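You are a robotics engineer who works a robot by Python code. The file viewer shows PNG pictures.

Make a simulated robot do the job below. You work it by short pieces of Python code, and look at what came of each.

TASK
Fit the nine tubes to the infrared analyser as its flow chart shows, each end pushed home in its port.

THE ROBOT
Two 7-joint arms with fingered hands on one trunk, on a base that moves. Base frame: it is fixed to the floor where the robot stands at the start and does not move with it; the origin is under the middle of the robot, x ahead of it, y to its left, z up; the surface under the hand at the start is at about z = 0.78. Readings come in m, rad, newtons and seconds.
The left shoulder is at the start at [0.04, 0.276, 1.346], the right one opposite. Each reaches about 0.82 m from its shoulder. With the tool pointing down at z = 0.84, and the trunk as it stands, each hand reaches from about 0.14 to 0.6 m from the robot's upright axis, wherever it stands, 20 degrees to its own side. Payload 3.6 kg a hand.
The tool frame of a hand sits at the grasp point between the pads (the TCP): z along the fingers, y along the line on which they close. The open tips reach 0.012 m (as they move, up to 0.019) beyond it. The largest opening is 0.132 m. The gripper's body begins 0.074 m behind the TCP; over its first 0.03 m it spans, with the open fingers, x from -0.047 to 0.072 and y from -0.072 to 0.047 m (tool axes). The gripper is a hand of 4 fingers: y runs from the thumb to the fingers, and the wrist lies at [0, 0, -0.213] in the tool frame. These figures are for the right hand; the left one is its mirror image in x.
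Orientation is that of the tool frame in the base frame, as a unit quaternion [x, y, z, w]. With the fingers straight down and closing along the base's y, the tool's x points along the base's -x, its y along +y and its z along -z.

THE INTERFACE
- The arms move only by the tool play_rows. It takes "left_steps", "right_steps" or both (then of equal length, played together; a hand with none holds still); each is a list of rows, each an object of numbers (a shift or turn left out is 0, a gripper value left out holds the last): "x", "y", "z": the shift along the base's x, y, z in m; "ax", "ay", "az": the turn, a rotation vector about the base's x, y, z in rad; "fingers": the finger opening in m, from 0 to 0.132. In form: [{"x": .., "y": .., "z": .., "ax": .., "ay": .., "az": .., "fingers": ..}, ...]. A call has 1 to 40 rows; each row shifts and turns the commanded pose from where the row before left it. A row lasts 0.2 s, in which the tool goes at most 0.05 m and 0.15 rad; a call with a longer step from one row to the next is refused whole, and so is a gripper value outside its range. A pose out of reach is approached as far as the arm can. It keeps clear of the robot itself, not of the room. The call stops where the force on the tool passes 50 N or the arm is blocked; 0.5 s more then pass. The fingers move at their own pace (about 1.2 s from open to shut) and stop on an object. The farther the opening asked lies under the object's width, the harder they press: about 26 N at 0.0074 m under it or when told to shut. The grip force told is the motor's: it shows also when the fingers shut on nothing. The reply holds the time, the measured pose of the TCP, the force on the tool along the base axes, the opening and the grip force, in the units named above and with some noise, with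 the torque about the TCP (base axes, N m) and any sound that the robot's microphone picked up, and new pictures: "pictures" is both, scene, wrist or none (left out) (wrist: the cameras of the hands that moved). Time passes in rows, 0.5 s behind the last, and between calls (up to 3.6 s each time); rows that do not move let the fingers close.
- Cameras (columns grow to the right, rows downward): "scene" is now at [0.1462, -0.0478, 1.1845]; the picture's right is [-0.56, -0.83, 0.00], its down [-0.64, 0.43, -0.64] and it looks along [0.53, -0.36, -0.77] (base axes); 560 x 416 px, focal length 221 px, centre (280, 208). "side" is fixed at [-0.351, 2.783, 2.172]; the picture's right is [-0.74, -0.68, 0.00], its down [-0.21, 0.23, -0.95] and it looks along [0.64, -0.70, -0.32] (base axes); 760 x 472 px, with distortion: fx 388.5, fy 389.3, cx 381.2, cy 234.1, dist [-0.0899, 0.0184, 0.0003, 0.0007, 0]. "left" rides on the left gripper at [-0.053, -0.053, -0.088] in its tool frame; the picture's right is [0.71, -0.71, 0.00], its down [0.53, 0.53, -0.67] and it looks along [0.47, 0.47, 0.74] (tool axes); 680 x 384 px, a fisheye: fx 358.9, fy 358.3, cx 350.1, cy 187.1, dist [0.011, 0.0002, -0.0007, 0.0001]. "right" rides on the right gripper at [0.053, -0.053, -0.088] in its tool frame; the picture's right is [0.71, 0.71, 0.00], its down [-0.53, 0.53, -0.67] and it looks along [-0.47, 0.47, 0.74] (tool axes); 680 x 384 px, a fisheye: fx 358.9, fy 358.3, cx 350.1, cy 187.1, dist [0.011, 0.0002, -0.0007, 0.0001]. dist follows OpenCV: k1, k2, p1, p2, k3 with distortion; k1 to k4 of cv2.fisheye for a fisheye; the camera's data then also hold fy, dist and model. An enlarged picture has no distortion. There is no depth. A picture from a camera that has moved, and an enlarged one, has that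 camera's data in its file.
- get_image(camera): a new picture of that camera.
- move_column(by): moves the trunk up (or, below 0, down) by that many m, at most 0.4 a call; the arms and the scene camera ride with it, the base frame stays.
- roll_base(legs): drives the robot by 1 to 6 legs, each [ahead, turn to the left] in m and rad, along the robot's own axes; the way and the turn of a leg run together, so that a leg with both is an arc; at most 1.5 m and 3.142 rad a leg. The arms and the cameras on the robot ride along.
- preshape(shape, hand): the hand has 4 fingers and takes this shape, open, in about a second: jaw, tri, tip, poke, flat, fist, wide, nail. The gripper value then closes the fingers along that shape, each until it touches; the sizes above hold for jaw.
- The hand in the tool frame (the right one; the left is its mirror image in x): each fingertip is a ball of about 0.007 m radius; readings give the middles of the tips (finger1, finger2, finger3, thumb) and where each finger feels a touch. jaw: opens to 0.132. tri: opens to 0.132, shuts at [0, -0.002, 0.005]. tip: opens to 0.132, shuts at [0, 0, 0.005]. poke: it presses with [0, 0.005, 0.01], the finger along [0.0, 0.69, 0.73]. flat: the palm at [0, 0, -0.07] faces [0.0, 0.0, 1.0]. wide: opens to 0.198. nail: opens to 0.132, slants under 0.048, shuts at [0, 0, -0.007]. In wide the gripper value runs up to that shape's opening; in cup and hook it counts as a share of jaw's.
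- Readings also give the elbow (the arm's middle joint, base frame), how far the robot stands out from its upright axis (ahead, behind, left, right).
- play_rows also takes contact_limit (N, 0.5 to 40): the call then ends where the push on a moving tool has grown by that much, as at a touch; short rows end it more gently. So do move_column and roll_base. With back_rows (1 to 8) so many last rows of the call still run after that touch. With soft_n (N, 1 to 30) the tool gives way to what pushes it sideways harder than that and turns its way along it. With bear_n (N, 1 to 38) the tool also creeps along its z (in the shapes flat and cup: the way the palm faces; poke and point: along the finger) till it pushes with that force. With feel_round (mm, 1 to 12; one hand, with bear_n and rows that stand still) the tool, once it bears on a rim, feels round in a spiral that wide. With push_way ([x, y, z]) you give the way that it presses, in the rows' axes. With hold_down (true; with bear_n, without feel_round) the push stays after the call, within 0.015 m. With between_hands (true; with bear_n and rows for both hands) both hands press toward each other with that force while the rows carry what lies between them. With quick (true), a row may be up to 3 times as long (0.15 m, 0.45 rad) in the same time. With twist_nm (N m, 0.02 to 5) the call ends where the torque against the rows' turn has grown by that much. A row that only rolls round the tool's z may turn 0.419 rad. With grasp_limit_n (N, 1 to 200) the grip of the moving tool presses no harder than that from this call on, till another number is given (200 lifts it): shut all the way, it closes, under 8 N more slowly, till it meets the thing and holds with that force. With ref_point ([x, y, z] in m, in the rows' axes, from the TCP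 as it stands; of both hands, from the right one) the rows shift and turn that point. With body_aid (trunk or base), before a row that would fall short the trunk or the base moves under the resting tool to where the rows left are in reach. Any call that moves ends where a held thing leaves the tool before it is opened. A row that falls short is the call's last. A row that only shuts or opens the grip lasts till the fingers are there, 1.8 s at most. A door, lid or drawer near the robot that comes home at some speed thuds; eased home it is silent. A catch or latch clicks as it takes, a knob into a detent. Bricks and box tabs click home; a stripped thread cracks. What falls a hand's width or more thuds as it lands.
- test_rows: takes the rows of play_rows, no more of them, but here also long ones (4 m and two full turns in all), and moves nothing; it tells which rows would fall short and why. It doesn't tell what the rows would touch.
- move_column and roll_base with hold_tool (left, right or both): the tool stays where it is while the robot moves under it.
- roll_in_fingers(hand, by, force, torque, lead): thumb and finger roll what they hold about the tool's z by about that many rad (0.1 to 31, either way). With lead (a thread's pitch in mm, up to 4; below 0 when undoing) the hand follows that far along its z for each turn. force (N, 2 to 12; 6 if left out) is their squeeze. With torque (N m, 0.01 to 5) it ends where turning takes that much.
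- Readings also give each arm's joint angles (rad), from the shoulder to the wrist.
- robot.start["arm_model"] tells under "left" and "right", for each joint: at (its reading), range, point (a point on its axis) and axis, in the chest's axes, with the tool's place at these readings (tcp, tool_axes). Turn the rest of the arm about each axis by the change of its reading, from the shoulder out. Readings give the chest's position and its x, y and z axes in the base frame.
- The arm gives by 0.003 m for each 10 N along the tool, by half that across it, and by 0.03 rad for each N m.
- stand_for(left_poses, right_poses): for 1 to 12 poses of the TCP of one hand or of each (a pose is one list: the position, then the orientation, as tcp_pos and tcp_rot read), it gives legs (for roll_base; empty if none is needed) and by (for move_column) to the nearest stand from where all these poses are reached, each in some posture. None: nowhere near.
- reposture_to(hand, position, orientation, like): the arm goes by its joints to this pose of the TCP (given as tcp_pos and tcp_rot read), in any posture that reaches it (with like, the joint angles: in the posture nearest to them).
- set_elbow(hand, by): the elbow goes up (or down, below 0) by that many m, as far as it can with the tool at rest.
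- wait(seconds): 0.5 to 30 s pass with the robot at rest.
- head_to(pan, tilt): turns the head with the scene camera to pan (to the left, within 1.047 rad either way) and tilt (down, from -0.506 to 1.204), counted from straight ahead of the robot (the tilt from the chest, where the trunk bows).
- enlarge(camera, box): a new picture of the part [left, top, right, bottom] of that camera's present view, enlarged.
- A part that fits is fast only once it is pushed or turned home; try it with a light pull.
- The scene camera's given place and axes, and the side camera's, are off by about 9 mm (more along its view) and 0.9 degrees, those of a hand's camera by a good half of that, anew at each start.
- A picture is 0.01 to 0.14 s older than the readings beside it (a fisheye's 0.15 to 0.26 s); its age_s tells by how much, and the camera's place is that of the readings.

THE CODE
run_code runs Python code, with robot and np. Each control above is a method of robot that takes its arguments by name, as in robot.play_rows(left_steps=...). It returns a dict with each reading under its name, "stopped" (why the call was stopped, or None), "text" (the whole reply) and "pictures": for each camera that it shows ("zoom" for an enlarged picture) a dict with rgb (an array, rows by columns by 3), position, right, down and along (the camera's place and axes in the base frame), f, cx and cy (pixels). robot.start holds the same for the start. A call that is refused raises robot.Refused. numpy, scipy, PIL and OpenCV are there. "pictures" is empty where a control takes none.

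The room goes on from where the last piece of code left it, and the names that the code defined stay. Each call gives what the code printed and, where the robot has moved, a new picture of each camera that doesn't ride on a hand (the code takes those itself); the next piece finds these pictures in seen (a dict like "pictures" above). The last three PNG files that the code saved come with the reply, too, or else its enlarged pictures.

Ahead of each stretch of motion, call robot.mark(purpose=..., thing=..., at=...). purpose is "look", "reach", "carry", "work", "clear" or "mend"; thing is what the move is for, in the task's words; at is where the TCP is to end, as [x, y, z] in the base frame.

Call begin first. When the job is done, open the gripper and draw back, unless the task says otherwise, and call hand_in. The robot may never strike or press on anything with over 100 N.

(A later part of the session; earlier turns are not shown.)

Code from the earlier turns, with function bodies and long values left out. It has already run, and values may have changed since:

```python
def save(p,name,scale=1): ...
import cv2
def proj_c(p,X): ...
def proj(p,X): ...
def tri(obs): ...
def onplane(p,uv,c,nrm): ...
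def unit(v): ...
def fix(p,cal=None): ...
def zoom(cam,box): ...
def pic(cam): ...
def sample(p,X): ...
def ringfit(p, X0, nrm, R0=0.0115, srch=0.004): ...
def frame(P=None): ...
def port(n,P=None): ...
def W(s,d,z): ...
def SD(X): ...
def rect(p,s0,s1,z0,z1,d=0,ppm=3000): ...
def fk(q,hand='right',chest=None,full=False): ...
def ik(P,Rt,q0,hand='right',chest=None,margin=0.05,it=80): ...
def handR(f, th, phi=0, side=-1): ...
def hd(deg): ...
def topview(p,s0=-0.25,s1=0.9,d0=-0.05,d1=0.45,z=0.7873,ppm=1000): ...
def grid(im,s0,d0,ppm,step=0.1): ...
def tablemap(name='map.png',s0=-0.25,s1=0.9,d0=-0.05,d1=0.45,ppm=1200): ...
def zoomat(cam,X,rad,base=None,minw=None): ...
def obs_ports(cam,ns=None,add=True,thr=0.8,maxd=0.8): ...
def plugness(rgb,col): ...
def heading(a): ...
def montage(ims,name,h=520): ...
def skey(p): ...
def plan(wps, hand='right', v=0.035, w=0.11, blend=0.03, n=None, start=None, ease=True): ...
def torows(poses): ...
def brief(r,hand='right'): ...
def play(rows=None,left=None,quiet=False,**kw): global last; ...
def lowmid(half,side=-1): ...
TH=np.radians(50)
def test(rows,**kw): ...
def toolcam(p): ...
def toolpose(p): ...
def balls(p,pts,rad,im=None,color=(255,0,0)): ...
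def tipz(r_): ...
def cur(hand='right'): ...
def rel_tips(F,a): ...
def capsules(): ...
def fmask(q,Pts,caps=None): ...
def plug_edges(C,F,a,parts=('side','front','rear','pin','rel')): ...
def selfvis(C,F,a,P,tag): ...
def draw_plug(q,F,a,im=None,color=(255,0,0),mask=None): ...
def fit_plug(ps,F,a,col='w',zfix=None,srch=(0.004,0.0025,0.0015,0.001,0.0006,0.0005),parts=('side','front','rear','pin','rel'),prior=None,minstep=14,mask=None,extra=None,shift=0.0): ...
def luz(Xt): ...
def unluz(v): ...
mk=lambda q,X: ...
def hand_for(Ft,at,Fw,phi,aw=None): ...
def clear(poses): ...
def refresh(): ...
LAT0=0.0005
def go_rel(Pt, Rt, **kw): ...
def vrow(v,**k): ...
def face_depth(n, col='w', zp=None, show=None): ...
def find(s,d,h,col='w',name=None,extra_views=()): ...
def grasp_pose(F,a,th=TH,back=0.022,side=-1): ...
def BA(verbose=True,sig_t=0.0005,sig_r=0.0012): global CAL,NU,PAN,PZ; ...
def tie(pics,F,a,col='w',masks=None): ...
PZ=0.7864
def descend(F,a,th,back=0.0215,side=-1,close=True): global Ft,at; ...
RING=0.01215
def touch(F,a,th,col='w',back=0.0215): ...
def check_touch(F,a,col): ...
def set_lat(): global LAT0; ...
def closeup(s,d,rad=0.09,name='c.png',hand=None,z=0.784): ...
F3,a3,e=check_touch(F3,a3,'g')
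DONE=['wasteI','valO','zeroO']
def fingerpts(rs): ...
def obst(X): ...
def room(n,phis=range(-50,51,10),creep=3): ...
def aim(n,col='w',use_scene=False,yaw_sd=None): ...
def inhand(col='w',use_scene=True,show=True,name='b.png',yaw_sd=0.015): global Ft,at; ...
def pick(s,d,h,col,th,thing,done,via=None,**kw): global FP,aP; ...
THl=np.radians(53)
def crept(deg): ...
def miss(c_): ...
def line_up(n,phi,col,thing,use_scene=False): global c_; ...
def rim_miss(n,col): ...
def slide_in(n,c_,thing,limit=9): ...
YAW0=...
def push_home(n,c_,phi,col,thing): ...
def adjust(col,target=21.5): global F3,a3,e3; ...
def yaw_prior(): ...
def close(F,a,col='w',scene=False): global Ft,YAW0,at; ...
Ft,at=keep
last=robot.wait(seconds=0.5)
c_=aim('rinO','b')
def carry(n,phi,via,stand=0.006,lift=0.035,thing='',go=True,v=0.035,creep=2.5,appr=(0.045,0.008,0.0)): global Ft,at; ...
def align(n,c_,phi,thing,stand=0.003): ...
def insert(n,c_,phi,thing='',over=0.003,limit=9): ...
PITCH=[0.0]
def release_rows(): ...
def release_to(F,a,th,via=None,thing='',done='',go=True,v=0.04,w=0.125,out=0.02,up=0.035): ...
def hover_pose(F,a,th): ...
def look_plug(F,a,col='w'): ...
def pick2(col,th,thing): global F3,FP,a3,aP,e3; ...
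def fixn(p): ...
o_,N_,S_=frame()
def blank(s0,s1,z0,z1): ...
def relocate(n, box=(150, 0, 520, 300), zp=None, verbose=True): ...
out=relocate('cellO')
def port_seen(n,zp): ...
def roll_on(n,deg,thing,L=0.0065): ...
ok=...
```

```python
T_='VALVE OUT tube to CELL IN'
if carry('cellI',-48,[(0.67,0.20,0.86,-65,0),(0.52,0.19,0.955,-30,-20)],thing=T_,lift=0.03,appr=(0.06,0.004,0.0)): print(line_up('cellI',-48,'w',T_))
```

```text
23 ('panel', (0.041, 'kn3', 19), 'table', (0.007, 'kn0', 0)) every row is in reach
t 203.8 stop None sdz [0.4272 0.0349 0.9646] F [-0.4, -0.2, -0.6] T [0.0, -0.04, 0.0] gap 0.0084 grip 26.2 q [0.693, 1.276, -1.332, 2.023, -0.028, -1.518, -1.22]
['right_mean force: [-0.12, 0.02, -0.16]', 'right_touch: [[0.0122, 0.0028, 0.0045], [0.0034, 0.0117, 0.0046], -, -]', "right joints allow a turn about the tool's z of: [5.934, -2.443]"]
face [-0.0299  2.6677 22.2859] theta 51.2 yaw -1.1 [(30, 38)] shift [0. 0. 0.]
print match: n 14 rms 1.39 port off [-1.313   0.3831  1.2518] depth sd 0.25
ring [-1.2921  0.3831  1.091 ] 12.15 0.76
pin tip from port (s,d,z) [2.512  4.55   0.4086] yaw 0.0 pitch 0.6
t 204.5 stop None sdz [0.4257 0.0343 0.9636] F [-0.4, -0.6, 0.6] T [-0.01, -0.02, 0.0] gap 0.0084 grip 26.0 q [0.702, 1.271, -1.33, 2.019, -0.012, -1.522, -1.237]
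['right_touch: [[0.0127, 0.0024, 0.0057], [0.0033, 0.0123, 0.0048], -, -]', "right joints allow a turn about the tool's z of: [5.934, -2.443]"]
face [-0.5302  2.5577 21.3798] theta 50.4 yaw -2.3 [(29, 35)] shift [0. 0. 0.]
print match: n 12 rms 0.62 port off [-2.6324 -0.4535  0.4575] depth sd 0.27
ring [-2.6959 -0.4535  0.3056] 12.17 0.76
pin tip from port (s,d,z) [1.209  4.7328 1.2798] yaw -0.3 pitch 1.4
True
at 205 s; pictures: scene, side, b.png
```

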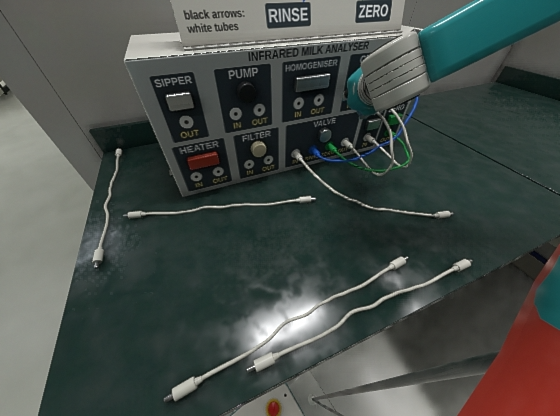

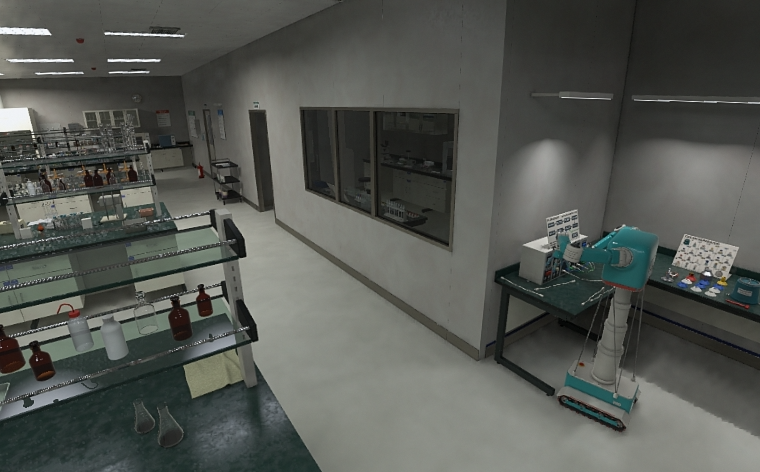

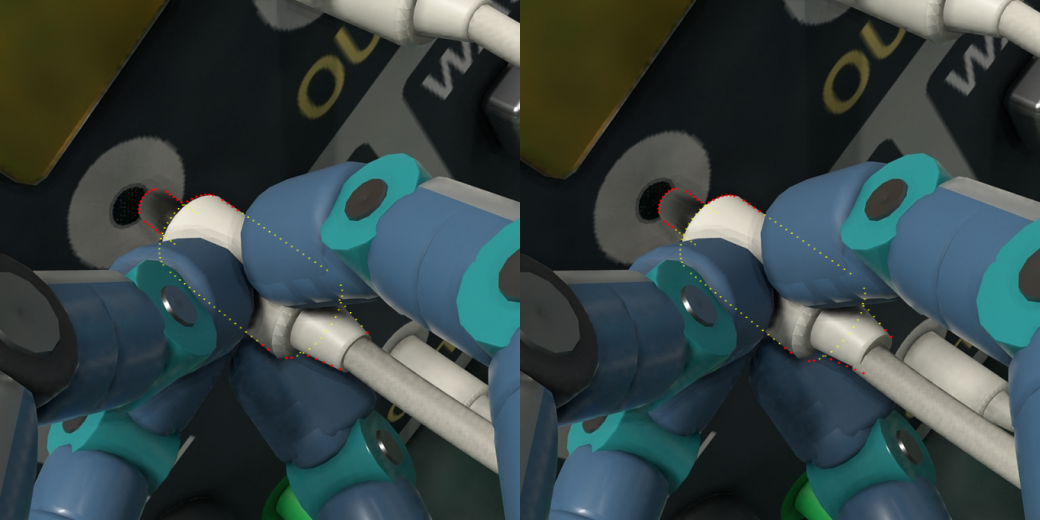

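```python
Ft=unluz([0.0,0.00267,0.0223]); at=unit(unluz([np.radians(-1.0),np.cos(np.radians(51.2)),np.sin(np.radians(51.2))]))
P,R=last['campose']; print((SD(P+R@(Ft+at*0.011))-SD(c_))*1000)
ok=push_home('cellI',c_,-48,'w','VALVE OUT tube end into CELL IN'); print(ok)
if ok: tablemap()
```

```text
[1.1568 3.9526 0.2496]
t 206.8 stop None sdz [0.4256 0.0194 0.9637] F [-3.7, -2.3, -2.2] T [-0.03, -0.02, -0.04] gap 0.0084 grip 26.2 q [0.721, 1.246, -1.321, 1.958, 0.007, -1.489, -1.258]
['right_touch: [[0.0118, 0.0024, 0.0051], [0.0028, 0.0123, 0.005], -, -]', "right joints allow a turn about the tool's z of: [5.934, -2.443]", 'heard: snap']
face from port (s,d,z) [ 1.919   0.2563 -1.6697] push 3.1
True
at 207 s; pictures: scene, side, a.png, map.png
```

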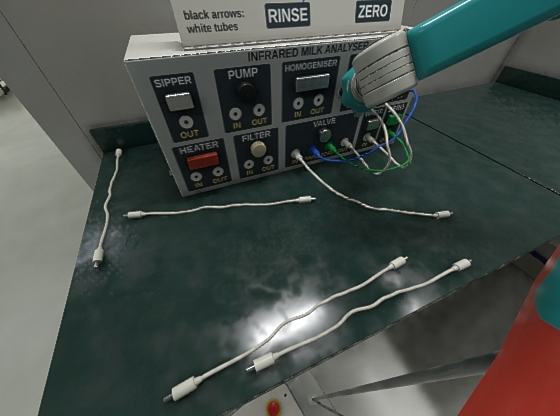

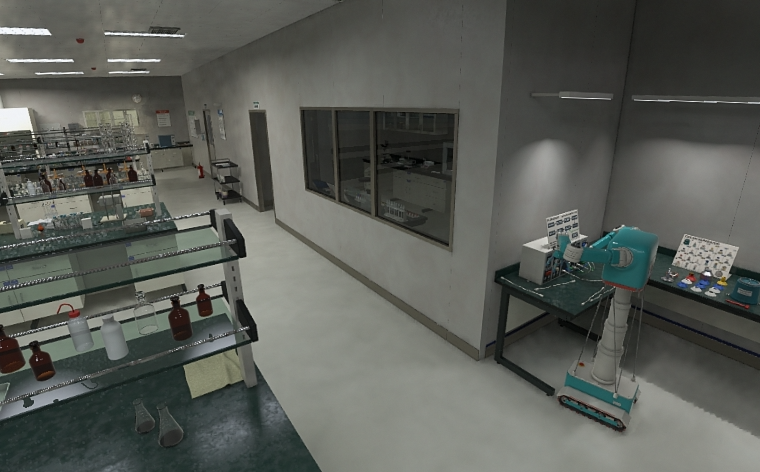

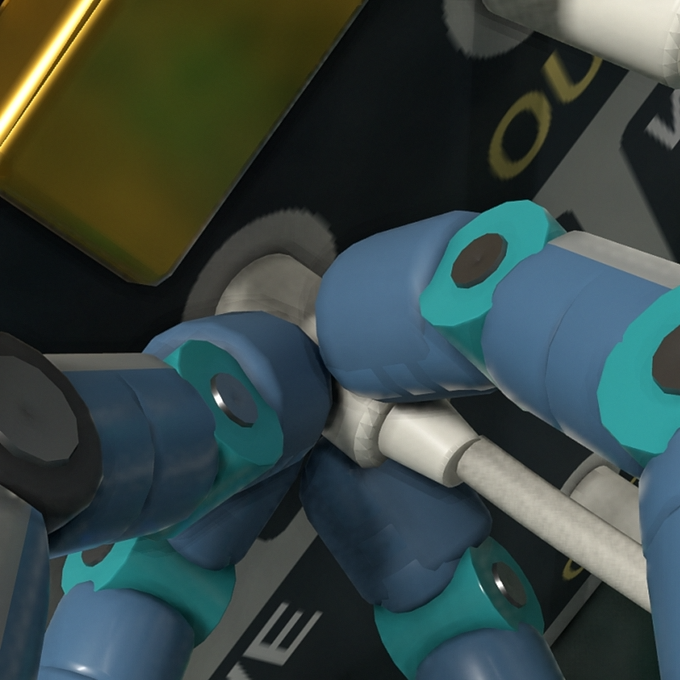

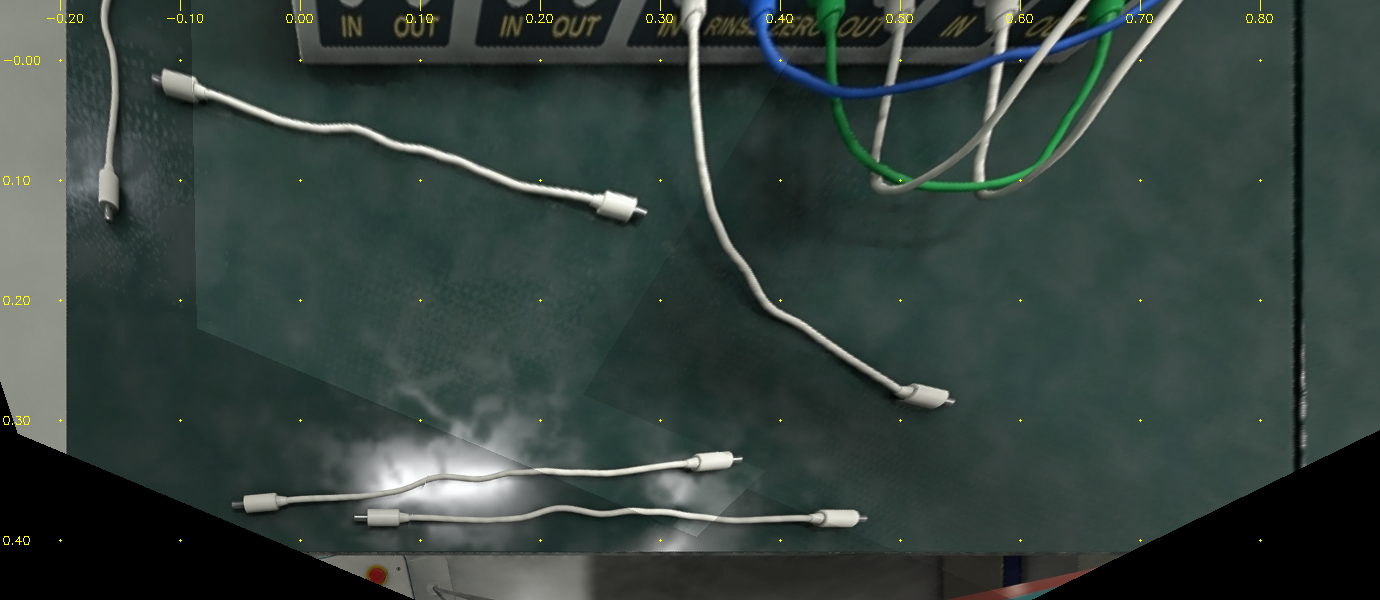

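```python
qs=[np.array(q_) for q_ in ([0.965,0.618,-1.733,1.499,1.063,-1.799,0.775],[0.353,1.204,-1.059,1.634,0.876,-1.752,0.532],[0.1,0.6,-0.6,1.5,0.1,-1.7,0.3])]
def feas(s,d,h,thd,dz=0,seeds=qs,m=0.04):
    Pg,Rg=grasp_pose(W(s,d,PZ),hd(h),np.radians(thd),0.0215); ch=np.array(last['chest position'])+[0,0,dz]
    return min((ik(Pg,Rg,q0,chest=ch,margin=m,it=120) for q0 in seeds),key=lambda x:round(x[1],3))
for nm,s,d,h in [('Br',0.28,0.125,-103),('Fr',0.36,0.333,-87),('Hr',0.465,0.382,-90),('Er',0.535,0.281,-104),('x',0.30,0.28,-115),('x',0.35,0.28,-115),('x',0.42,0.28,-115),('x',0.34,0.2,-100)]:
    for dz in(0,0.1):
        print(nm,s,d,h,'dz',dz,[(t,round(feas(s,d,h,t,dz)[1],3)) for t in(53,48,43)],np.round(feas(s,d,h,48,dz)[0],2))
sl=[np.array([0.368,1.183,-1.309,1.95,-1.026,0.23,-0.742]),np.array([1.0,0.5,-1.7,1.5,1.0,-0.1,-2.2])]
for nm,s,d,h in [('Fl',-0.047,0.368,94),('Hl',0.055,0.381,90),('x',-0.08,0.28,115),('x',-0.1,0.15,90),('x',-0.1,0.12,50),('x',0,0.31,135)]:
    q,e=feas(s,d,h,53,0,sl); print(nm,s,d,h,round(e,3),np.round(q,2))
```

```text
Br 0.28 0.125 -103 dz 0 [(53, np.float64(0.0)), (48, np.float64(0.0)), (43, np.float64(0.0))] [ 1.02  0.35 -1.63  0.86  1.17 -1.74  0.53]
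Br 0.28 0.125 -103 dz 0.1 [(53, np.float64(0.04)), (48, np.float64(0.026)), (43, np.float64(0.013))] [ 0.87  0.05 -1.65  0.27  1.08 -1.47  0.31]
Fr 0.36 0.333 -87 dz 0 [(53, np.float64(0.0)), (48, np.float64(0.0)), (43, np.float64(0.0))] [ 0.81  0.68 -1.86  1.92  0.91 -1.86  1.13]
Fr 0.36 0.333 -87 dz 0.1 [(53, np.float64(0.0)), (48, np.float64(0.0)), (43, np.float64(0.0))] [ 0.69  0.5  -1.92  1.5   0.82 -1.66  1.01]
Hr 0.465 0.382 -90 dz 0 [(53, np.float64(0.0)), (48, np.float64(0.0)), (43, np.float64(0.0))] [ 0.71  0.94 -1.98  2.08  0.72 -1.75  1.18]
Hr 0.465 0.382 -90 dz 0.1 [(53, np.float64(0.0)), (48, np.float64(0.0)), (43, np.float64(0.0))] [ 0.59  0.74 -1.98  1.65  0.68 -1.56  1.09]
Er 0.535 0.281 -104 dz 0 [(53, np.float64(0.0)), (48, np.float64(0.0)), (43, np.float64(0.0))] [ 0.78  1.13 -1.81  1.76  0.94 -1.52  0.83]
Er 0.535 0.281 -104 dz 0.1 [(53, np.float64(0.0)), (48, np.float64(0.0)), (43, np.float64(0.0))] [ 0.65  0.87 -1.82  1.33  0.92 -1.35  0.77]
x 0.3 0.28 -115 dz 0 [(53, np.float64(0.0)), (48, np.float64(0.0)), (43, np.float64(0.0))] [ 0.85  0.59 -1.58  1.51  1.24 -1.84  1.11]
x 0.3 0.28 -115 dz 0.1 [(53, np.float64(0.0)), (48, np.float64(0.0)), (43, np.float64(0.0))] [ 0.74  0.36 -1.64  1.02  1.14 -1.64  0.91]
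x 0.35 0.28 -115 dz 0 [(53, np.float64(0.0)), (48, np.float64(0.0)), (43, np.float64(0.0))] [ 0.83  0.72 -1.6   1.59  1.21 -1.79  1.08]
x 0.35 0.28 -115 dz 0.1 [(53, np.float64(0.0)), (48, np.float64(0.0)), (43, np.float64(0.0))] [ 0.72  0.49 -1.66  1.13  1.12 -1.6   0.9 ]
x 0.42 0.28 -115 dz 0 [(53, np.float64(0.0)), (48, np.float64(0.0)), (43, np.float64(0.0))] [ 0.8   0.89 -1.65  1.66  1.16 -1.71  1.  ]
x 0.42 0.28 -115 dz 0.1 [(53, np.float64(0.0)), (48, np.float64(0.0)), (43, np.float64(0.0))] [ 0.69  0.65 -1.69  1.21  1.09 -1.53  0.86]
x 0.34 0.2 -100 dz 0 [(53, np.float64(0.0)), (48, np.float64(0.0)), (43, np.float64(0.0))] [ 0.94  0.63 -1.68  1.43  1.11 -1.76  0.79]
x 0.34 0.2 -100 dz 0.1 [(53, np.float64(0.0)), (48, np.float64(0.0)), (43, np.float64(0.0))] [ 0.8   0.37 -1.73  0.91  1.03 -1.55  0.63]
Fl -0.047 0.368 94 0.0 [ 1.02  0.43 -2.11  1.81 -0.66 -0.5  -0.61]
Hl 0.055 0.381 90 0.0 [ 0.79  0.76 -2.04  1.99 -0.84 -0.48 -0.75]
x -0.08 0.28 115 0.0 [ 0.82  0.42 -1.5   1.32 -1.09  0.51 -0.63]
x -0.1 0.15 90 0.0 [ 0.86  0.37 -1.45  1.11 -1.05  0.3  -0.43]
x -0.1 0.12 50 0.0 [ 1.05  0.27 -1.87  1.32 -0.2  -0.67 -0.49]
x 0 0.31 135 0.0 [ 0.79  0.52 -1.45  1.33 -1.05  0.86 -0.94]
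at 207 s; pictures: none, as the robot has not moved
```

```python
PITCH[0]=5
FP,aP=find(0.279,0.125,-102,'w')
THb=np.radians(50)
Ph,Rg=hover_pose(FP,aP,THb); print(SD(Ph-Rg[:,2]*0.213))
release_to(FP,aP,THb,via=[(W(0.33,0.17,0.96),handR(hd(-50),THb),None)],out=0.04,up=0.02,go=False)
release_to(FP,hd(heading(aP)+5),THb,via=[(W(0.33,0.17,0.96),handR(hd(-50),THb),None)],out=0.04,up=0.02,go=False)
```

```text
plug at [0.2767 0.1248 0.7864] heading -105.1 [(83, 93)]
[0.0817 0.0722 0.9562]
25 ('panel', (0.016, 'joint', 20), 'table', (0.028, 'kn0', 21)) every row is in reach
25 ('panel', (0.034, 'joint', 20), 'table', (0.028, 'kn0', 21)) every row is in reach
at 207 s; pictures: scene, side, 508_zoom.png
```

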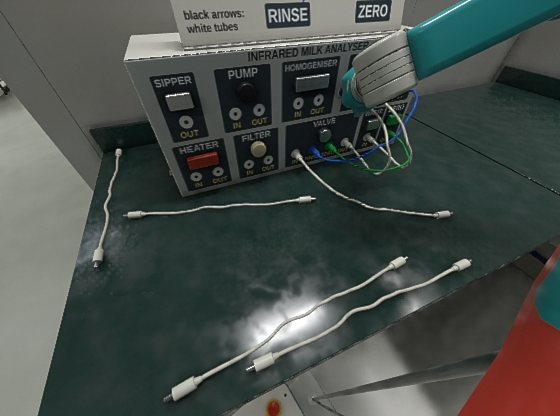

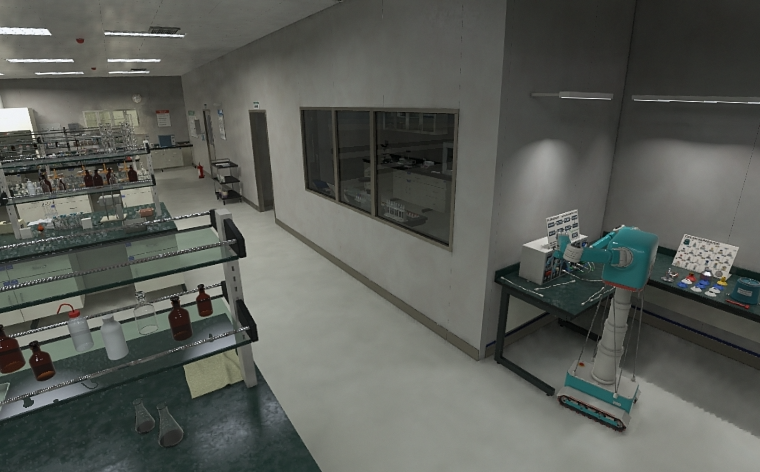

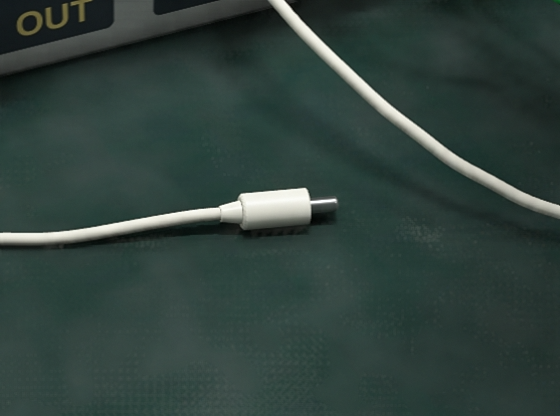

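```python
YOFF=[0.0]
def grasp_pose(F,a,th=TH,back=0.022,side=-1):
    f=unit([a[0],a[1],0]); R=handR(hd(heading(f)+YOFF[0]),th,0,side); return F-f*back-R@unluz([0,-0.0108*-side,0.0055]),R
YOFF[0]=6
ok=pick(0.2767,0.1248,-105,'w',THb,'fourth white tube, first end','VALVE OUT tube end in CELL IN',via=[(W(0.33,0.17,0.96),handR(hd(-50),THb),None)],out=0.04,up=0.02); print(ok)
YOFF[0]=0
if ok:
    im0=cv2.imread('b.png')[...,::-1]
    F,a,ps=close(F3,a3,'w'); montage([im0,inhand.ims[0]],'b.png'); room('filtO',range(20,51,10))
```

```text
plug at [0.2767 0.1248 0.7864] heading -105.0 [(82, 93)]
25 ('panel', (0.033, 'joint', 20), 'table', (0.028, 'kn0', 21)) every row is in reach
t 208.0 stop None sdz [0.4198 0.036  0.9694] F [0.4, -0.1, 0.0] T [-0.03, 0.01, -0.03] gap 0.0294 grip 0.1 q [0.677, 1.288, -1.342, 2.046, -0.112, -1.491, -1.213]
["right joints allow a turn about the tool's z of: [6.109, -2.443]"]
t 213.1 stop None sdz [0.236  0.1136 0.8177] F [-0.2, -0.4, -0.2] T [0.01, 0.0, -0.03] gap 0.0291 grip 0.1 q [1.143, 0.298, -1.792, 0.885, 1.318, -1.742, 0.539]
["right joints allow a turn about the tool's z of: [2.443, -3.491]"]
[[0.021, 0.0003, 0.0052], [-0.0003, 0.0203, 0.0058], [-0.021, -0.0005, 0.0048], [-0.0002, -0.0208, 0.0047]]
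hand cam: diff [-4.7018  3.3789  0.4153] heading -106.1 (was -105.0) [(62, 64)]
t 215.1 stop stopped in row 6 (right hand): the force on the tool changed by as much as was asked; the commanded pose now lies on the row's line, as far along as the tool got sdz [0.2555 0.1235 0.8031] F [-0.8, -0.7, -0.6] T [0.0, -0.01, 0.04] gap 0.0293 grip 0.0 q [1.108, 0.34, -1.801, 0.937, 1.293, -1.714, 0.569]
['right_touch: [-, [0.0041, 0.026, 0.0092], -, -]', "right joints allow a turn about the tool's z of: [2.443, -3.491]", "stopped in row 6 (right hand): the force on the tool changed by as much as was asked; the commanded pose now lies on the row's line, as far along as the tool got"]
face from pinch (along,left,up) [21.2872  0.5446 -2.7503] yaw -5.8 [(56, 64)] tcp z 0.8008
True
t 217.0 stop None sdz [0.2555 0.1234 0.8028] F [-0.1, -0.3, 0.3] T [0.02, 0.03, 0.01] gap 0.0064 grip 22.4 q [1.108, 0.34, -1.801, 0.937, 1.293, -1.714, 0.567]
['right_mean force: [-0.17, 0.23, 0.09]', 'right_touch: [[0.0122, 0.0032, 0.0068], [0.0032, 0.0128, 0.0065], -, -]', "right joints allow a turn about the tool's z of: [2.443, -3.491]"]
[[0.0142, 0.0008, 0.0035], [-0.0001, 0.0152, 0.0039], [-0.0074, 0.0004, 0.0047], [0.0003, -0.0007, 0.0034]]
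face [ 0.9939  3.9047 20.0944] theta 43.1 yaw -0.7 [(14, 26)] shift [0. 0. 0.]
filtO   20  -2.1 knob    f2 |  -7.2 knob    f2 |  -7.7 knob    f2
filtO   30   2.1 panel   f2 |  -1.9 panel   f3 |  -1.3 knob    f2
filtO   40  -6.0 valR    f4 |  -4.4 valR    f4 |   3.5 valR    f4
filtO   50  -7.5 valR    f4 |  -5.8 valR    f4 |  -1.0 valI    f3
at 218 s; pictures: scene, side, b.png
```

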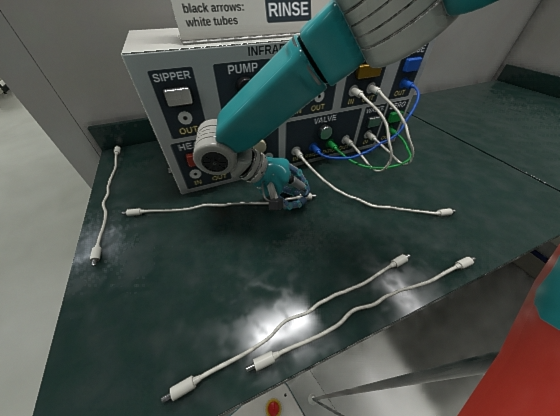

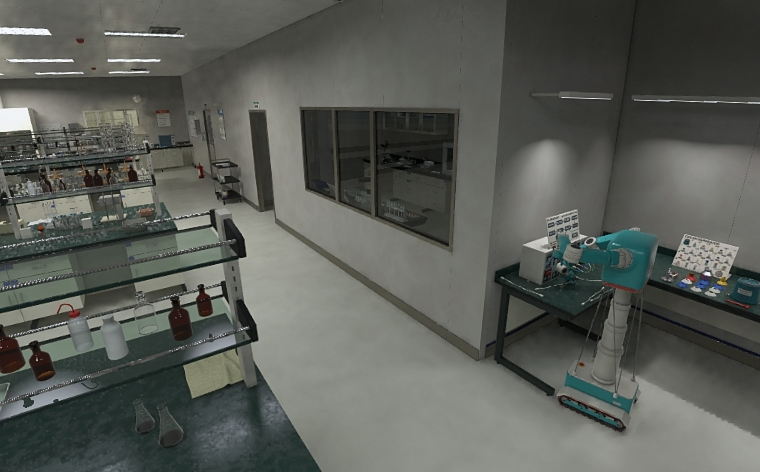

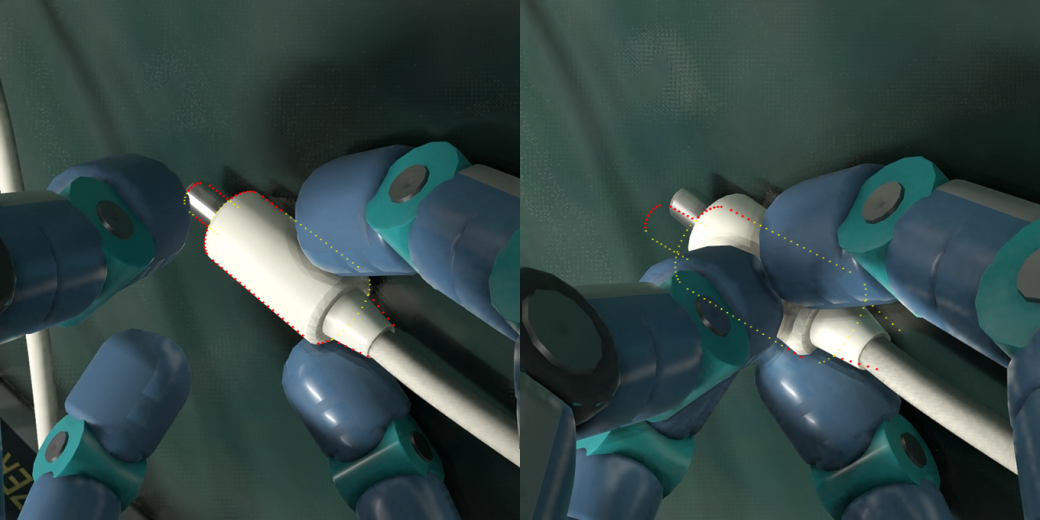

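```python
def inhand(col='w',use_scene=True,show=True,name='b.png',yaw_sd=0.015):
    global Ft,at
    zr=zoom('right',[280,80,480,230]); P,R=toolpose(zr); last['campose']=(P,R)
    caps=capsules(); mk=lambda q,X:fmask(q,X,caps); ps=[zr]
    if use_scene: ps.append(zoomat('scene',P+R@(Ft-at*0.01),0.035))
    def extra(F_,a_):
        Fh=luz(R.T@(F_-P)); ah=luz(R.T@a_); return [((Fh-0.02*ah)[0]-LAT0)/0.0002,(ah[0]-YAW0)/yaw_sd]
    best=None
    for dth,dv in[(0,0),(-5,0),(5,0),(0,-0.002),(-10,0),(-5,-0.002),(0,0.002),(5,0.002),(-14,0)]:
        F0,a0=crept(dth); up=unit(np.cross(a0,unluz([1,0,0]))); F0=F0+up*dv
        F,a,inl=fit_plug(ps,P+R@F0,R@a0,col=col,mask=mk,shift=0.001,extra=extra,srch=(0.002,0.0015,0.001,0.0007,0.0005,0.0005))
        sc=sum(2*i-n_ for i,n_ in inl)+inl[0][0]
        if best is None or sc>best[0]: best=(sc,F,a,inl,fit_plug.sh.copy())
        if inl[0][0]>=27 and inl[0][0]>=0.88*inl[0][1] and (dth,dv)==(0,0): break
    _,F,a,inl,fit_plug.sh=best
    Ft,at=R.T@(F-P),R.T@a; h=luz(at); inhand.inl=inl
    print('face',luz(Ft)*1000,'theta %.1f yaw %.1f'%(np.degrees(np.arctan2(h[2],h[1])),np.degrees(h[0])),inl,'shift',fit_plug.sh*1000)
    ims=[draw_plug(fix(p),F+(fit_plug.sh if i else 0),a,mask=mk) for i,p in enumerate(ps)]
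    inhand.ims=ims
    if show: montage(ims,name,600)
    return F,a,ps
Ft,at=crept(-10); YAW0=0.0
F,a,ps=inhand('w',True,yaw_sd=0.04); YAW0=luz(at)[0]; room('filtO',range(20,41,5))
```

```text
face [ 0.9736  1.1127 24.2389] theta 53.4 yaw -1.0 [(30, 32), (43, 49)] shift [ 0.2919 -2.5359  1.2437]
filtO   20   0.9 knob    f2 |  -5.2 knob    f2 |  -2.5 knob    f2
filtO   25   3.7 knob    f2 |  -1.7 knob    f2 |  -0.6 knob    f2
filtO   30   5.9 panel   f2 |   1.8 knob    f2 |   1.8 knob    f2
filtO   35   5.9 panel   f2 |   2.8 panel   f3 |   4.4 knob    f2
filtO   40   5.9 panel   f2 |   2.8 panel   f3 |   7.0 knob    f2
at 218 s; pictures: b.png
```

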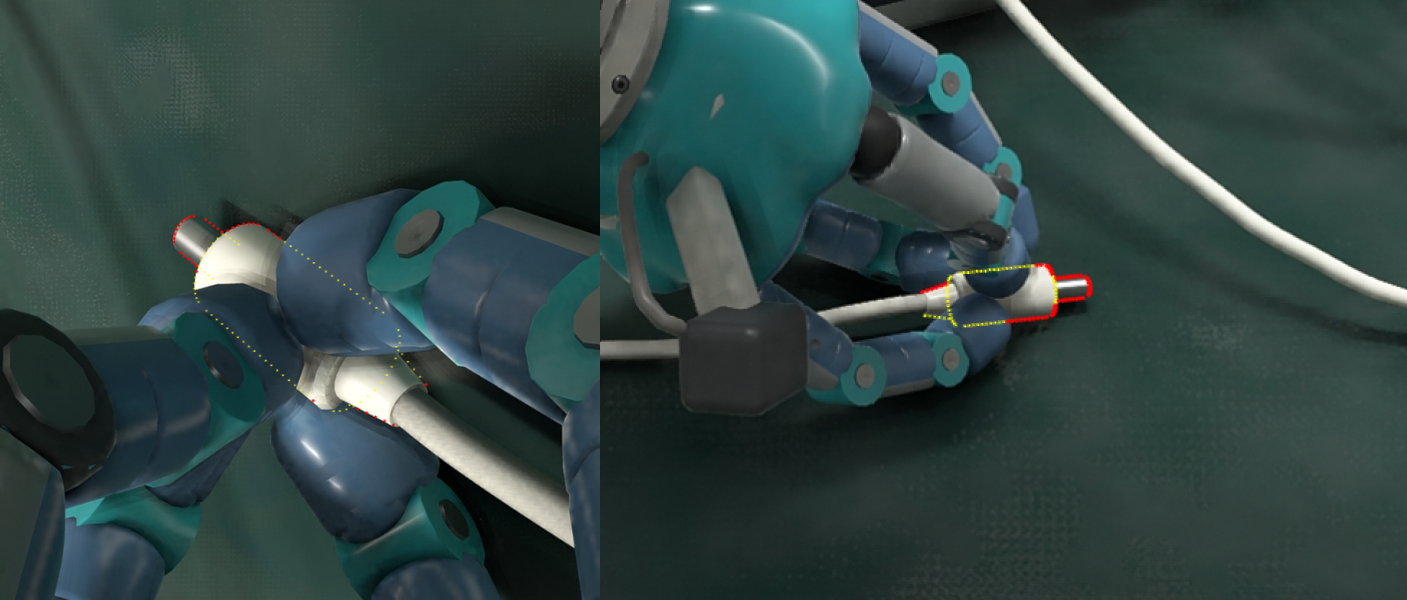

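```python
T_='fourth white tube to FILTER OUT'
if carry('filtO',31,[(0.30,0.27,0.85,-90,0),(0.24,0.23,0.855,-25,10)],thing=T_,lift=0.03): print(line_up('filtO',31,'w',T_,True))
```

```text
28 ('panel', (0.042, 'joint', 0), 'table', (0.01, 'kn0', 0)) every row is in reach
t 223.5 stop None sdz [0.2283 0.035  0.8431] F [-0.5, -0.2, 0.1] T [0.02, 0.03, -0.01] gap 0.0053 grip 25.5 q [1.216, 0.892, -2.244, 1.733, -0.482, -0.935, 0.81]
['right_mean force: [0.44, 0.04, -0.63]', 'right_touch: [[0.0112, 0.0044, 0.0094], [0.0029, 0.014, 0.008], -, -]', "right joints allow a turn about the tool's z of: [5.411, -4.014]"]
face [ 3.4112  2.0263 22.7787] theta 47.4 yaw 4.6 [(28, 29), (19, 22)] shift [ 0.1829 -0.0434  0.3228]
print match: n 18 rms 0.86 port off [ 0.8111  1.1973 -0.2145] depth sd 0.31
ring [ 0.7718  1.1973 -0.2923] 12.17 0.92
pin tip from port (s,d,z) [-2.6849  3.6938  3.5899] yaw 3.1 pitch 5.6
with head camera [-1.8963  4.433   3.6574] miss 0.4 ring inl 0.56
t 224.4 stop None sdz [0.2289 0.0326 0.8418] F [0.6, 0.1, 0.4] T [-0.05, 0.02, 0.01] gap 0.0052 grip 26.0 q [1.239, 0.927, -2.192, 1.765, -0.34, -0.845, 0.737]
['right_touch: [[0.0107, 0.0038, 0.0092], [0.0028, 0.0139, 0.0072], -, -]', "right joints allow a turn about the tool's z of: [5.236, -4.014]"]
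face [ 3.6978  2.209  23.1544] theta 48.1 yaw 5.5 [(26, 29), (15, 15)] shift [ 0.4844 -0.5812  1.1475]
print match: n 13 rms 0.30 port off [ 0.964  -0.175  -1.9663] depth sd 0.67
ring [ 1.2923 -0.175  -1.7664] 12.17 0.83
pin tip from port (s,d,z) [-1.1268  2.7743  0.5878] yaw 1.4 pitch -0.1
True
at 224 s; pictures: scene, side, b.png
```

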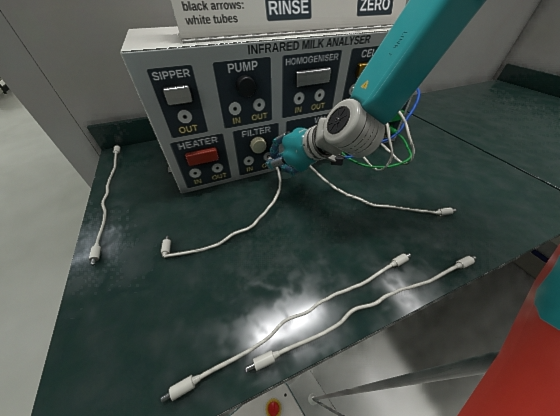

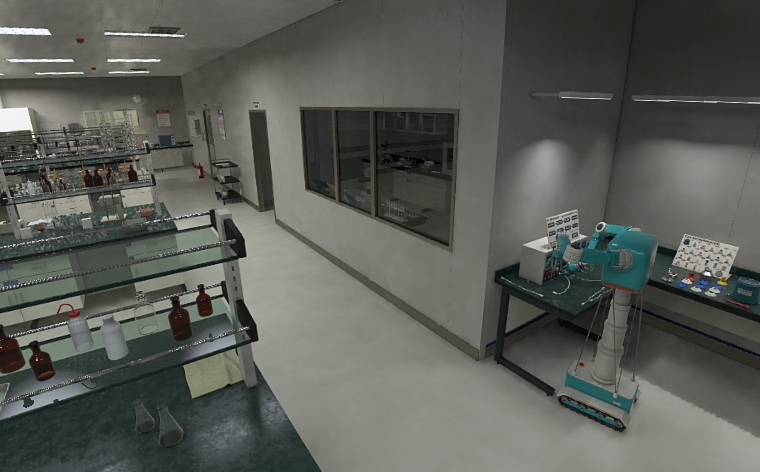

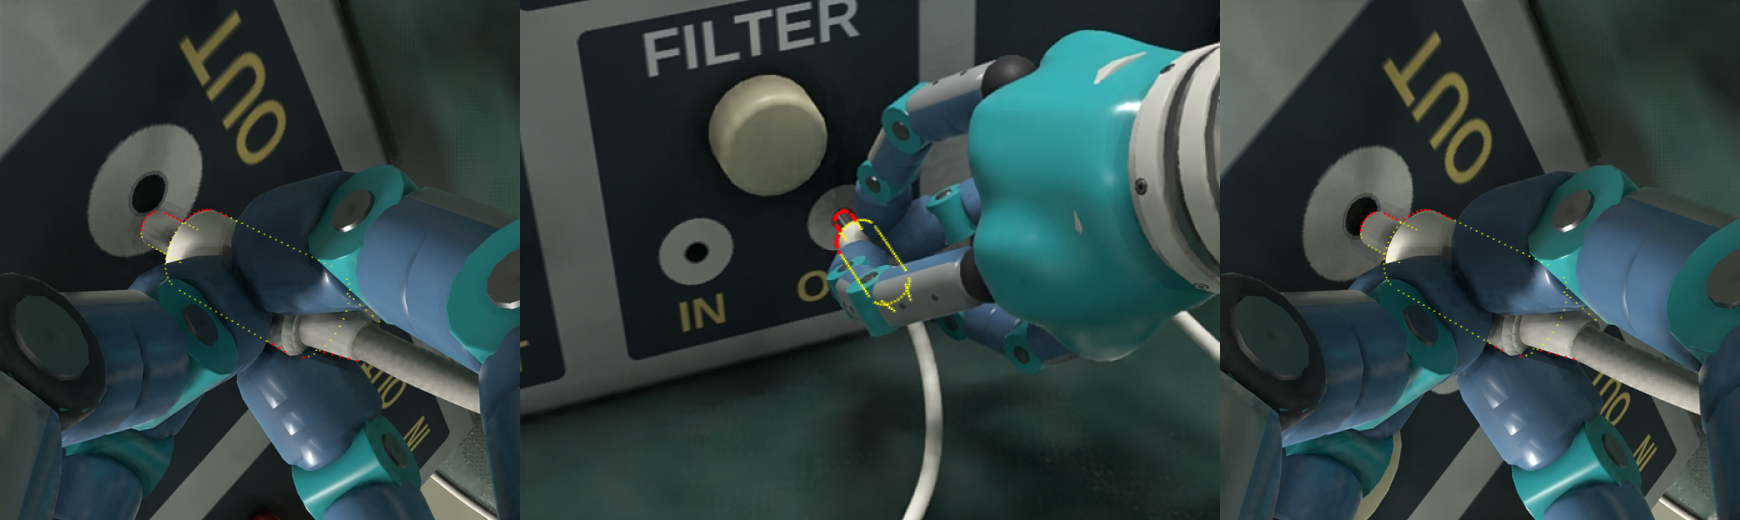

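```python
ok=push_home('filtO',c_-S_*0.0006+N_*0.0006,31,'w','fourth white tube end into FILTER OUT'); print(ok)
if ok: tablemap()
```

```text
t 226.4 stop None sdz [0.2298 0.0191 0.8418] F [-3.2, 2.7, 0.8] T [0.08, 0.04, -0.02] gap 0.0052 grip 26.2 q [1.239, 0.92, -2.18, 1.71, -0.339, -0.794, 0.742]
['right_touch: [[0.0114, 0.0039, 0.0085], [0.0035, 0.0143, 0.0077], -, -]', "right joints allow a turn about the tool's z of: [5.236, -4.014]", 'heard: snap']
face from port (s,d,z) [-0.1436  0.551   1.0076] push 3.7
True
at 226 s; pictures: scene, side, a.png, map.png
```

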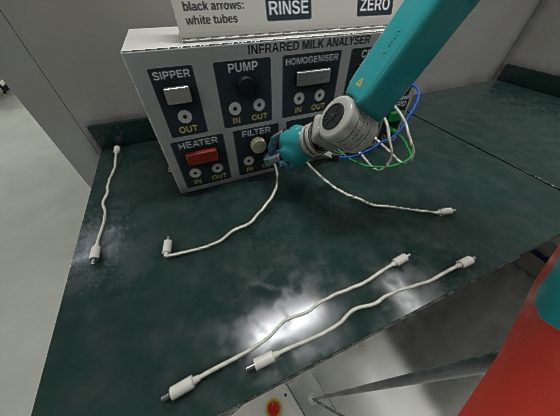

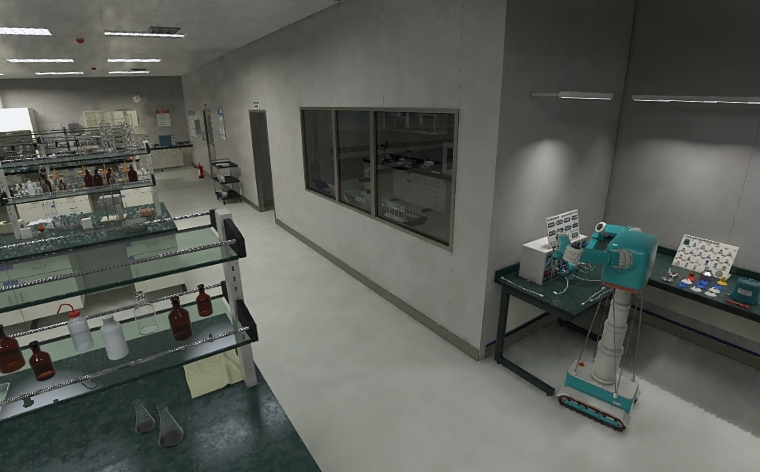

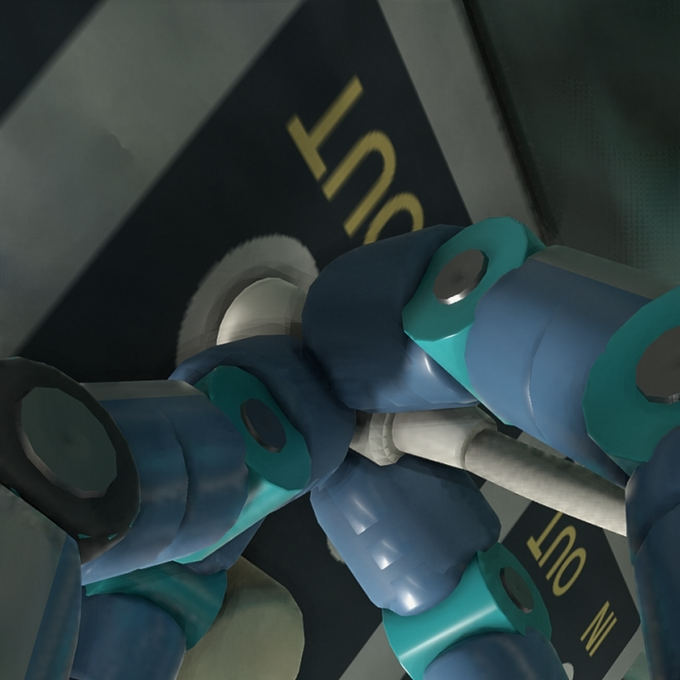

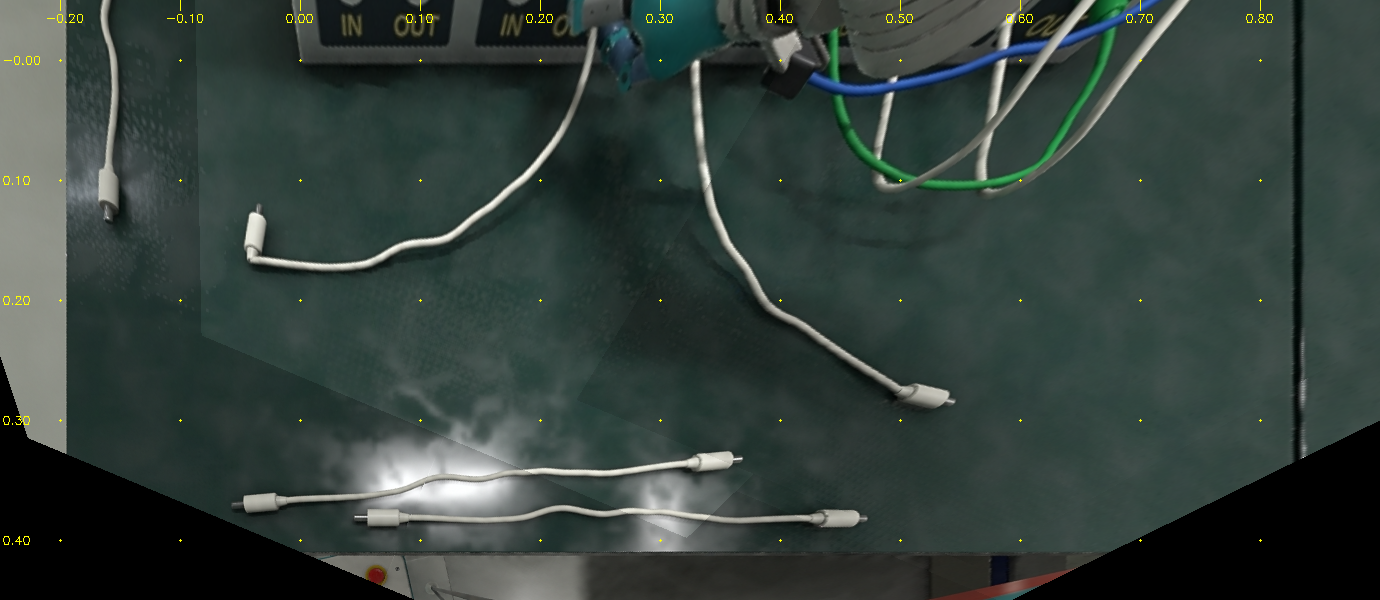

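```python
PITCH[0]=0
ok=pick(0.359,0.333,-87,'w',THl,'fifth white tube, first end','fourth white tube end in FILTER OUT',via=[(W(0.29,0.2,0.89),handR(hd(-35),THl),None)]); print(ok)
if ok:
    im0=cv2.imread('b.png')[...,::-1]
    F,a,ps=close(F3,a3,'w'); montage([im0,inhand.ims[0]],'b.png'); room('filtI',range(-50,-19,10))
```

```text
plug at [0.3559 0.333  0.7864] heading -84.8 [(81, 85)]
21 ('panel', (0.029, 'kn2', 0), 'table', (0.025, 'kn0', 17)) every row is in reach
t 227.6 stop None sdz [0.2345 0.0351 0.8474] F [-0.3, 1.0, 0.2] T [0.04, -0.03, 0.02] gap 0.0297 grip 0.1 q [1.239, 0.955, -2.185, 1.789, -0.346, -0.843, 0.721]
["right joints allow a turn about the tool's z of: [5.236, -4.014]"]
t 231.4 stop None sdz [0.3168 0.3376 0.8186] F [-0.5, 0.9, 1.1] T [-0.01, -0.04, 0.0] gap 0.0294 grip 0.2 q [1.075, 0.478, -2.098, 1.923, 1.211, -1.773, 1.307]
["right joints allow a turn about the tool's z of: [1.745, -4.363]"]
[[0.0208, -0.0006, 0.0052], [0.0002, 0.0209, 0.0044], [-0.0207, 0.0, 0.0055], [-0.0001, -0.0204, 0.0044]]
hand cam: diff [-3.9619  1.6528 -1.8755] heading -85.7 (was -84.8) [(47, 49)]
t 233.3 stop stopped in row 6 (right hand): the force on the tool changed by as much as was asked; the commanded pose now lies on the row's line, as far along as the tool got sdz [0.3317 0.3354 0.8029] F [0.5, 0.7, 0.3] T [0.04, 0.0, -0.03] gap 0.0291 grip 0.1 q [1.047, 0.508, -2.124, 1.89, 1.162, -1.733, 1.29]
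['right_touch: [[0.0387, 0.0041, -0.0024], -, -, -]', "right joints allow a turn about the tool's z of: [1.745, -4.363]", "stopped in row 6 (right hand): the force on the tool changed by as much as was asked; the commanded pose now lies on the row's line, as far along as the tool got"]
face from pinch (along,left,up) [22.0443 -1.036  -2.9494] yaw 1.6 [(56, 57)] tcp z 0.8024
True
t 235.2 stop None sdz [0.3318 0.3356 0.8028] F [-0.4, 0.4, 0.2] T [-0.01, -0.01, 0.02] gap 0.008 grip 25.9 q [1.047, 0.506, -2.124, 1.89, 1.162, -1.733, 1.29]
['right_mean force: [-0.25, -0.24, -0.04]', 'right_touch: [[0.0117, 0.0034, 0.0054], [0.0027, 0.0125, 0.0057], -, -]', "right joints allow a turn about the tool's z of: [1.745, -4.363]"]
[[0.0138, 0.0004, 0.0032], [0.0004, 0.0146, 0.0044], [-0.0056, 0.0003, 0.004], [0.0001, -0.0021, 0.002]]
face [ 1.1251  4.2316 23.1157] theta 48.1 yaw 0.9 [(29, 34)] shift [0. 0. 0.]
filtI  -50   5.5 panel   f2 |   2.2 panel   f2 |   8.9 knob    f3
filtI  -40   5.5 panel   f2 |   2.2 panel   f2 |   3.9 knob    f3
filtI  -30   5.5 panel   f2 |  -1.0 knob    f3 |  -1.4 knob    f3
filtI  -20   1.0 knob    f3 |  -8.0 knob    f3 |  -4.7 knob    f3
at 235 s; pictures: scene, side, b.png
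```

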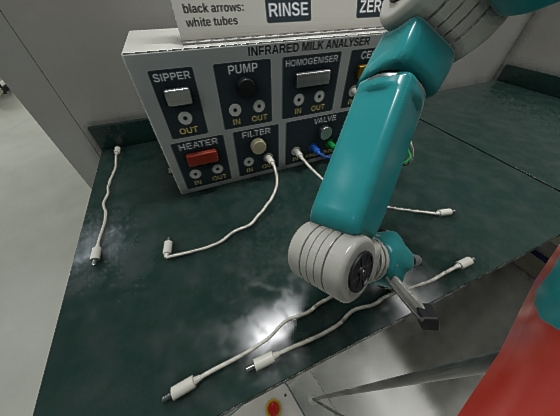

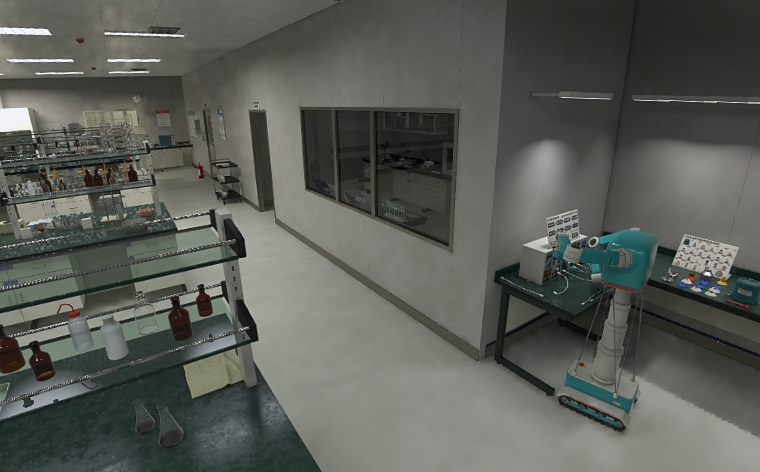

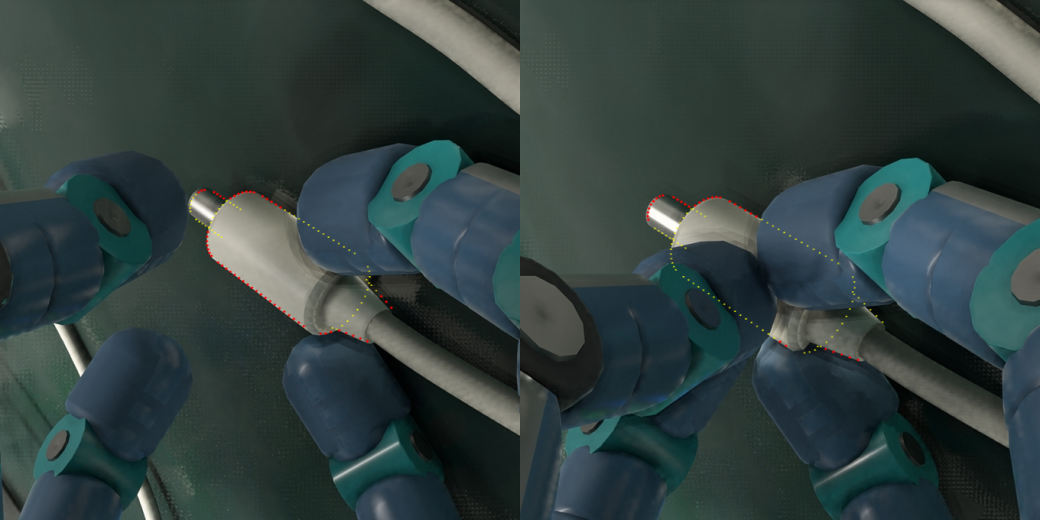

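```python
T_='fifth white tube to FILTER IN'
if carry('filtI',-35,[(0.33,0.22,0.86,-60,-5),(0.225,0.10,0.865,-20,-25)],thing=T_,lift=0.035,appr=(0.03,0.012,0.005)): print(line_up('filtI',-35,'w',T_))
```

```text
22 ('panel', (0.038, 'kn2', 18), 'table', (0.008, 'kn0', 0)) every row is in reach
t 240.2 stop None sdz [0.1633 0.0354 0.8412] F [-0.5, -1.1, -0.1] T [0.0, 0.01, -0.02] gap 0.008 grip 26.3 q [1.377, 0.314, -2.194, 1.407, 0.749, -1.401, -0.482]
['right_mean force: [0.21, -0.12, -0.14]', 'right_touch: [[0.0121, 0.0027, 0.0045], [0.0033, 0.0127, 0.0047], -, -]', "right joints allow a turn about the tool's z of: [4.887, -2.618]"]
face [ 1.1578  4.4351 23.2192] theta 45.6 yaw -0.4 [(27, 28)] shift [0. 0. 0.]
print match: n 16 rms 0.29 port off [-0.5976 -0.0793 -0.3283] depth sd 0.20
ring [-0.5637 -0.0793 -0.3425] 12.15 0.83
pin tip from port (s,d,z) [ 1.8539  3.8909 -1.5987] yaw -0.9 pitch 0.5
t 241.1 stop None sdz [0.1625 0.0354 0.8437] F [-0.6, 0.0, -1.1] T [0.0, -0.02, 0.0] gap 0.008 grip 26.0 q [1.386, 0.318, -2.194, 1.417, 0.75, -1.395, -0.497]
['right_touch: [[0.0115, 0.0031, 0.0049], [0.0031, 0.0122, 0.0046], -, -]', "right joints allow a turn about the tool's z of: [4.887, -2.618]"]
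face [ 1.1756  4.46   23.2134] theta 45.5 yaw -0.3 [(30, 31)] shift [0. 0. 0.]
print match: n 14 rms 0.35 port off [-0.2453 -0.7669 -0.532 ] depth sd 0.22
ring [-0.2307 -0.7669 -0.7641] 12.18 0.89
pin tip from port (s,d,z) [-0.3208  3.4413  0.5081] yaw -0.0 pitch 0.0
True
at 242 s; pictures: scene, side, b.png
```

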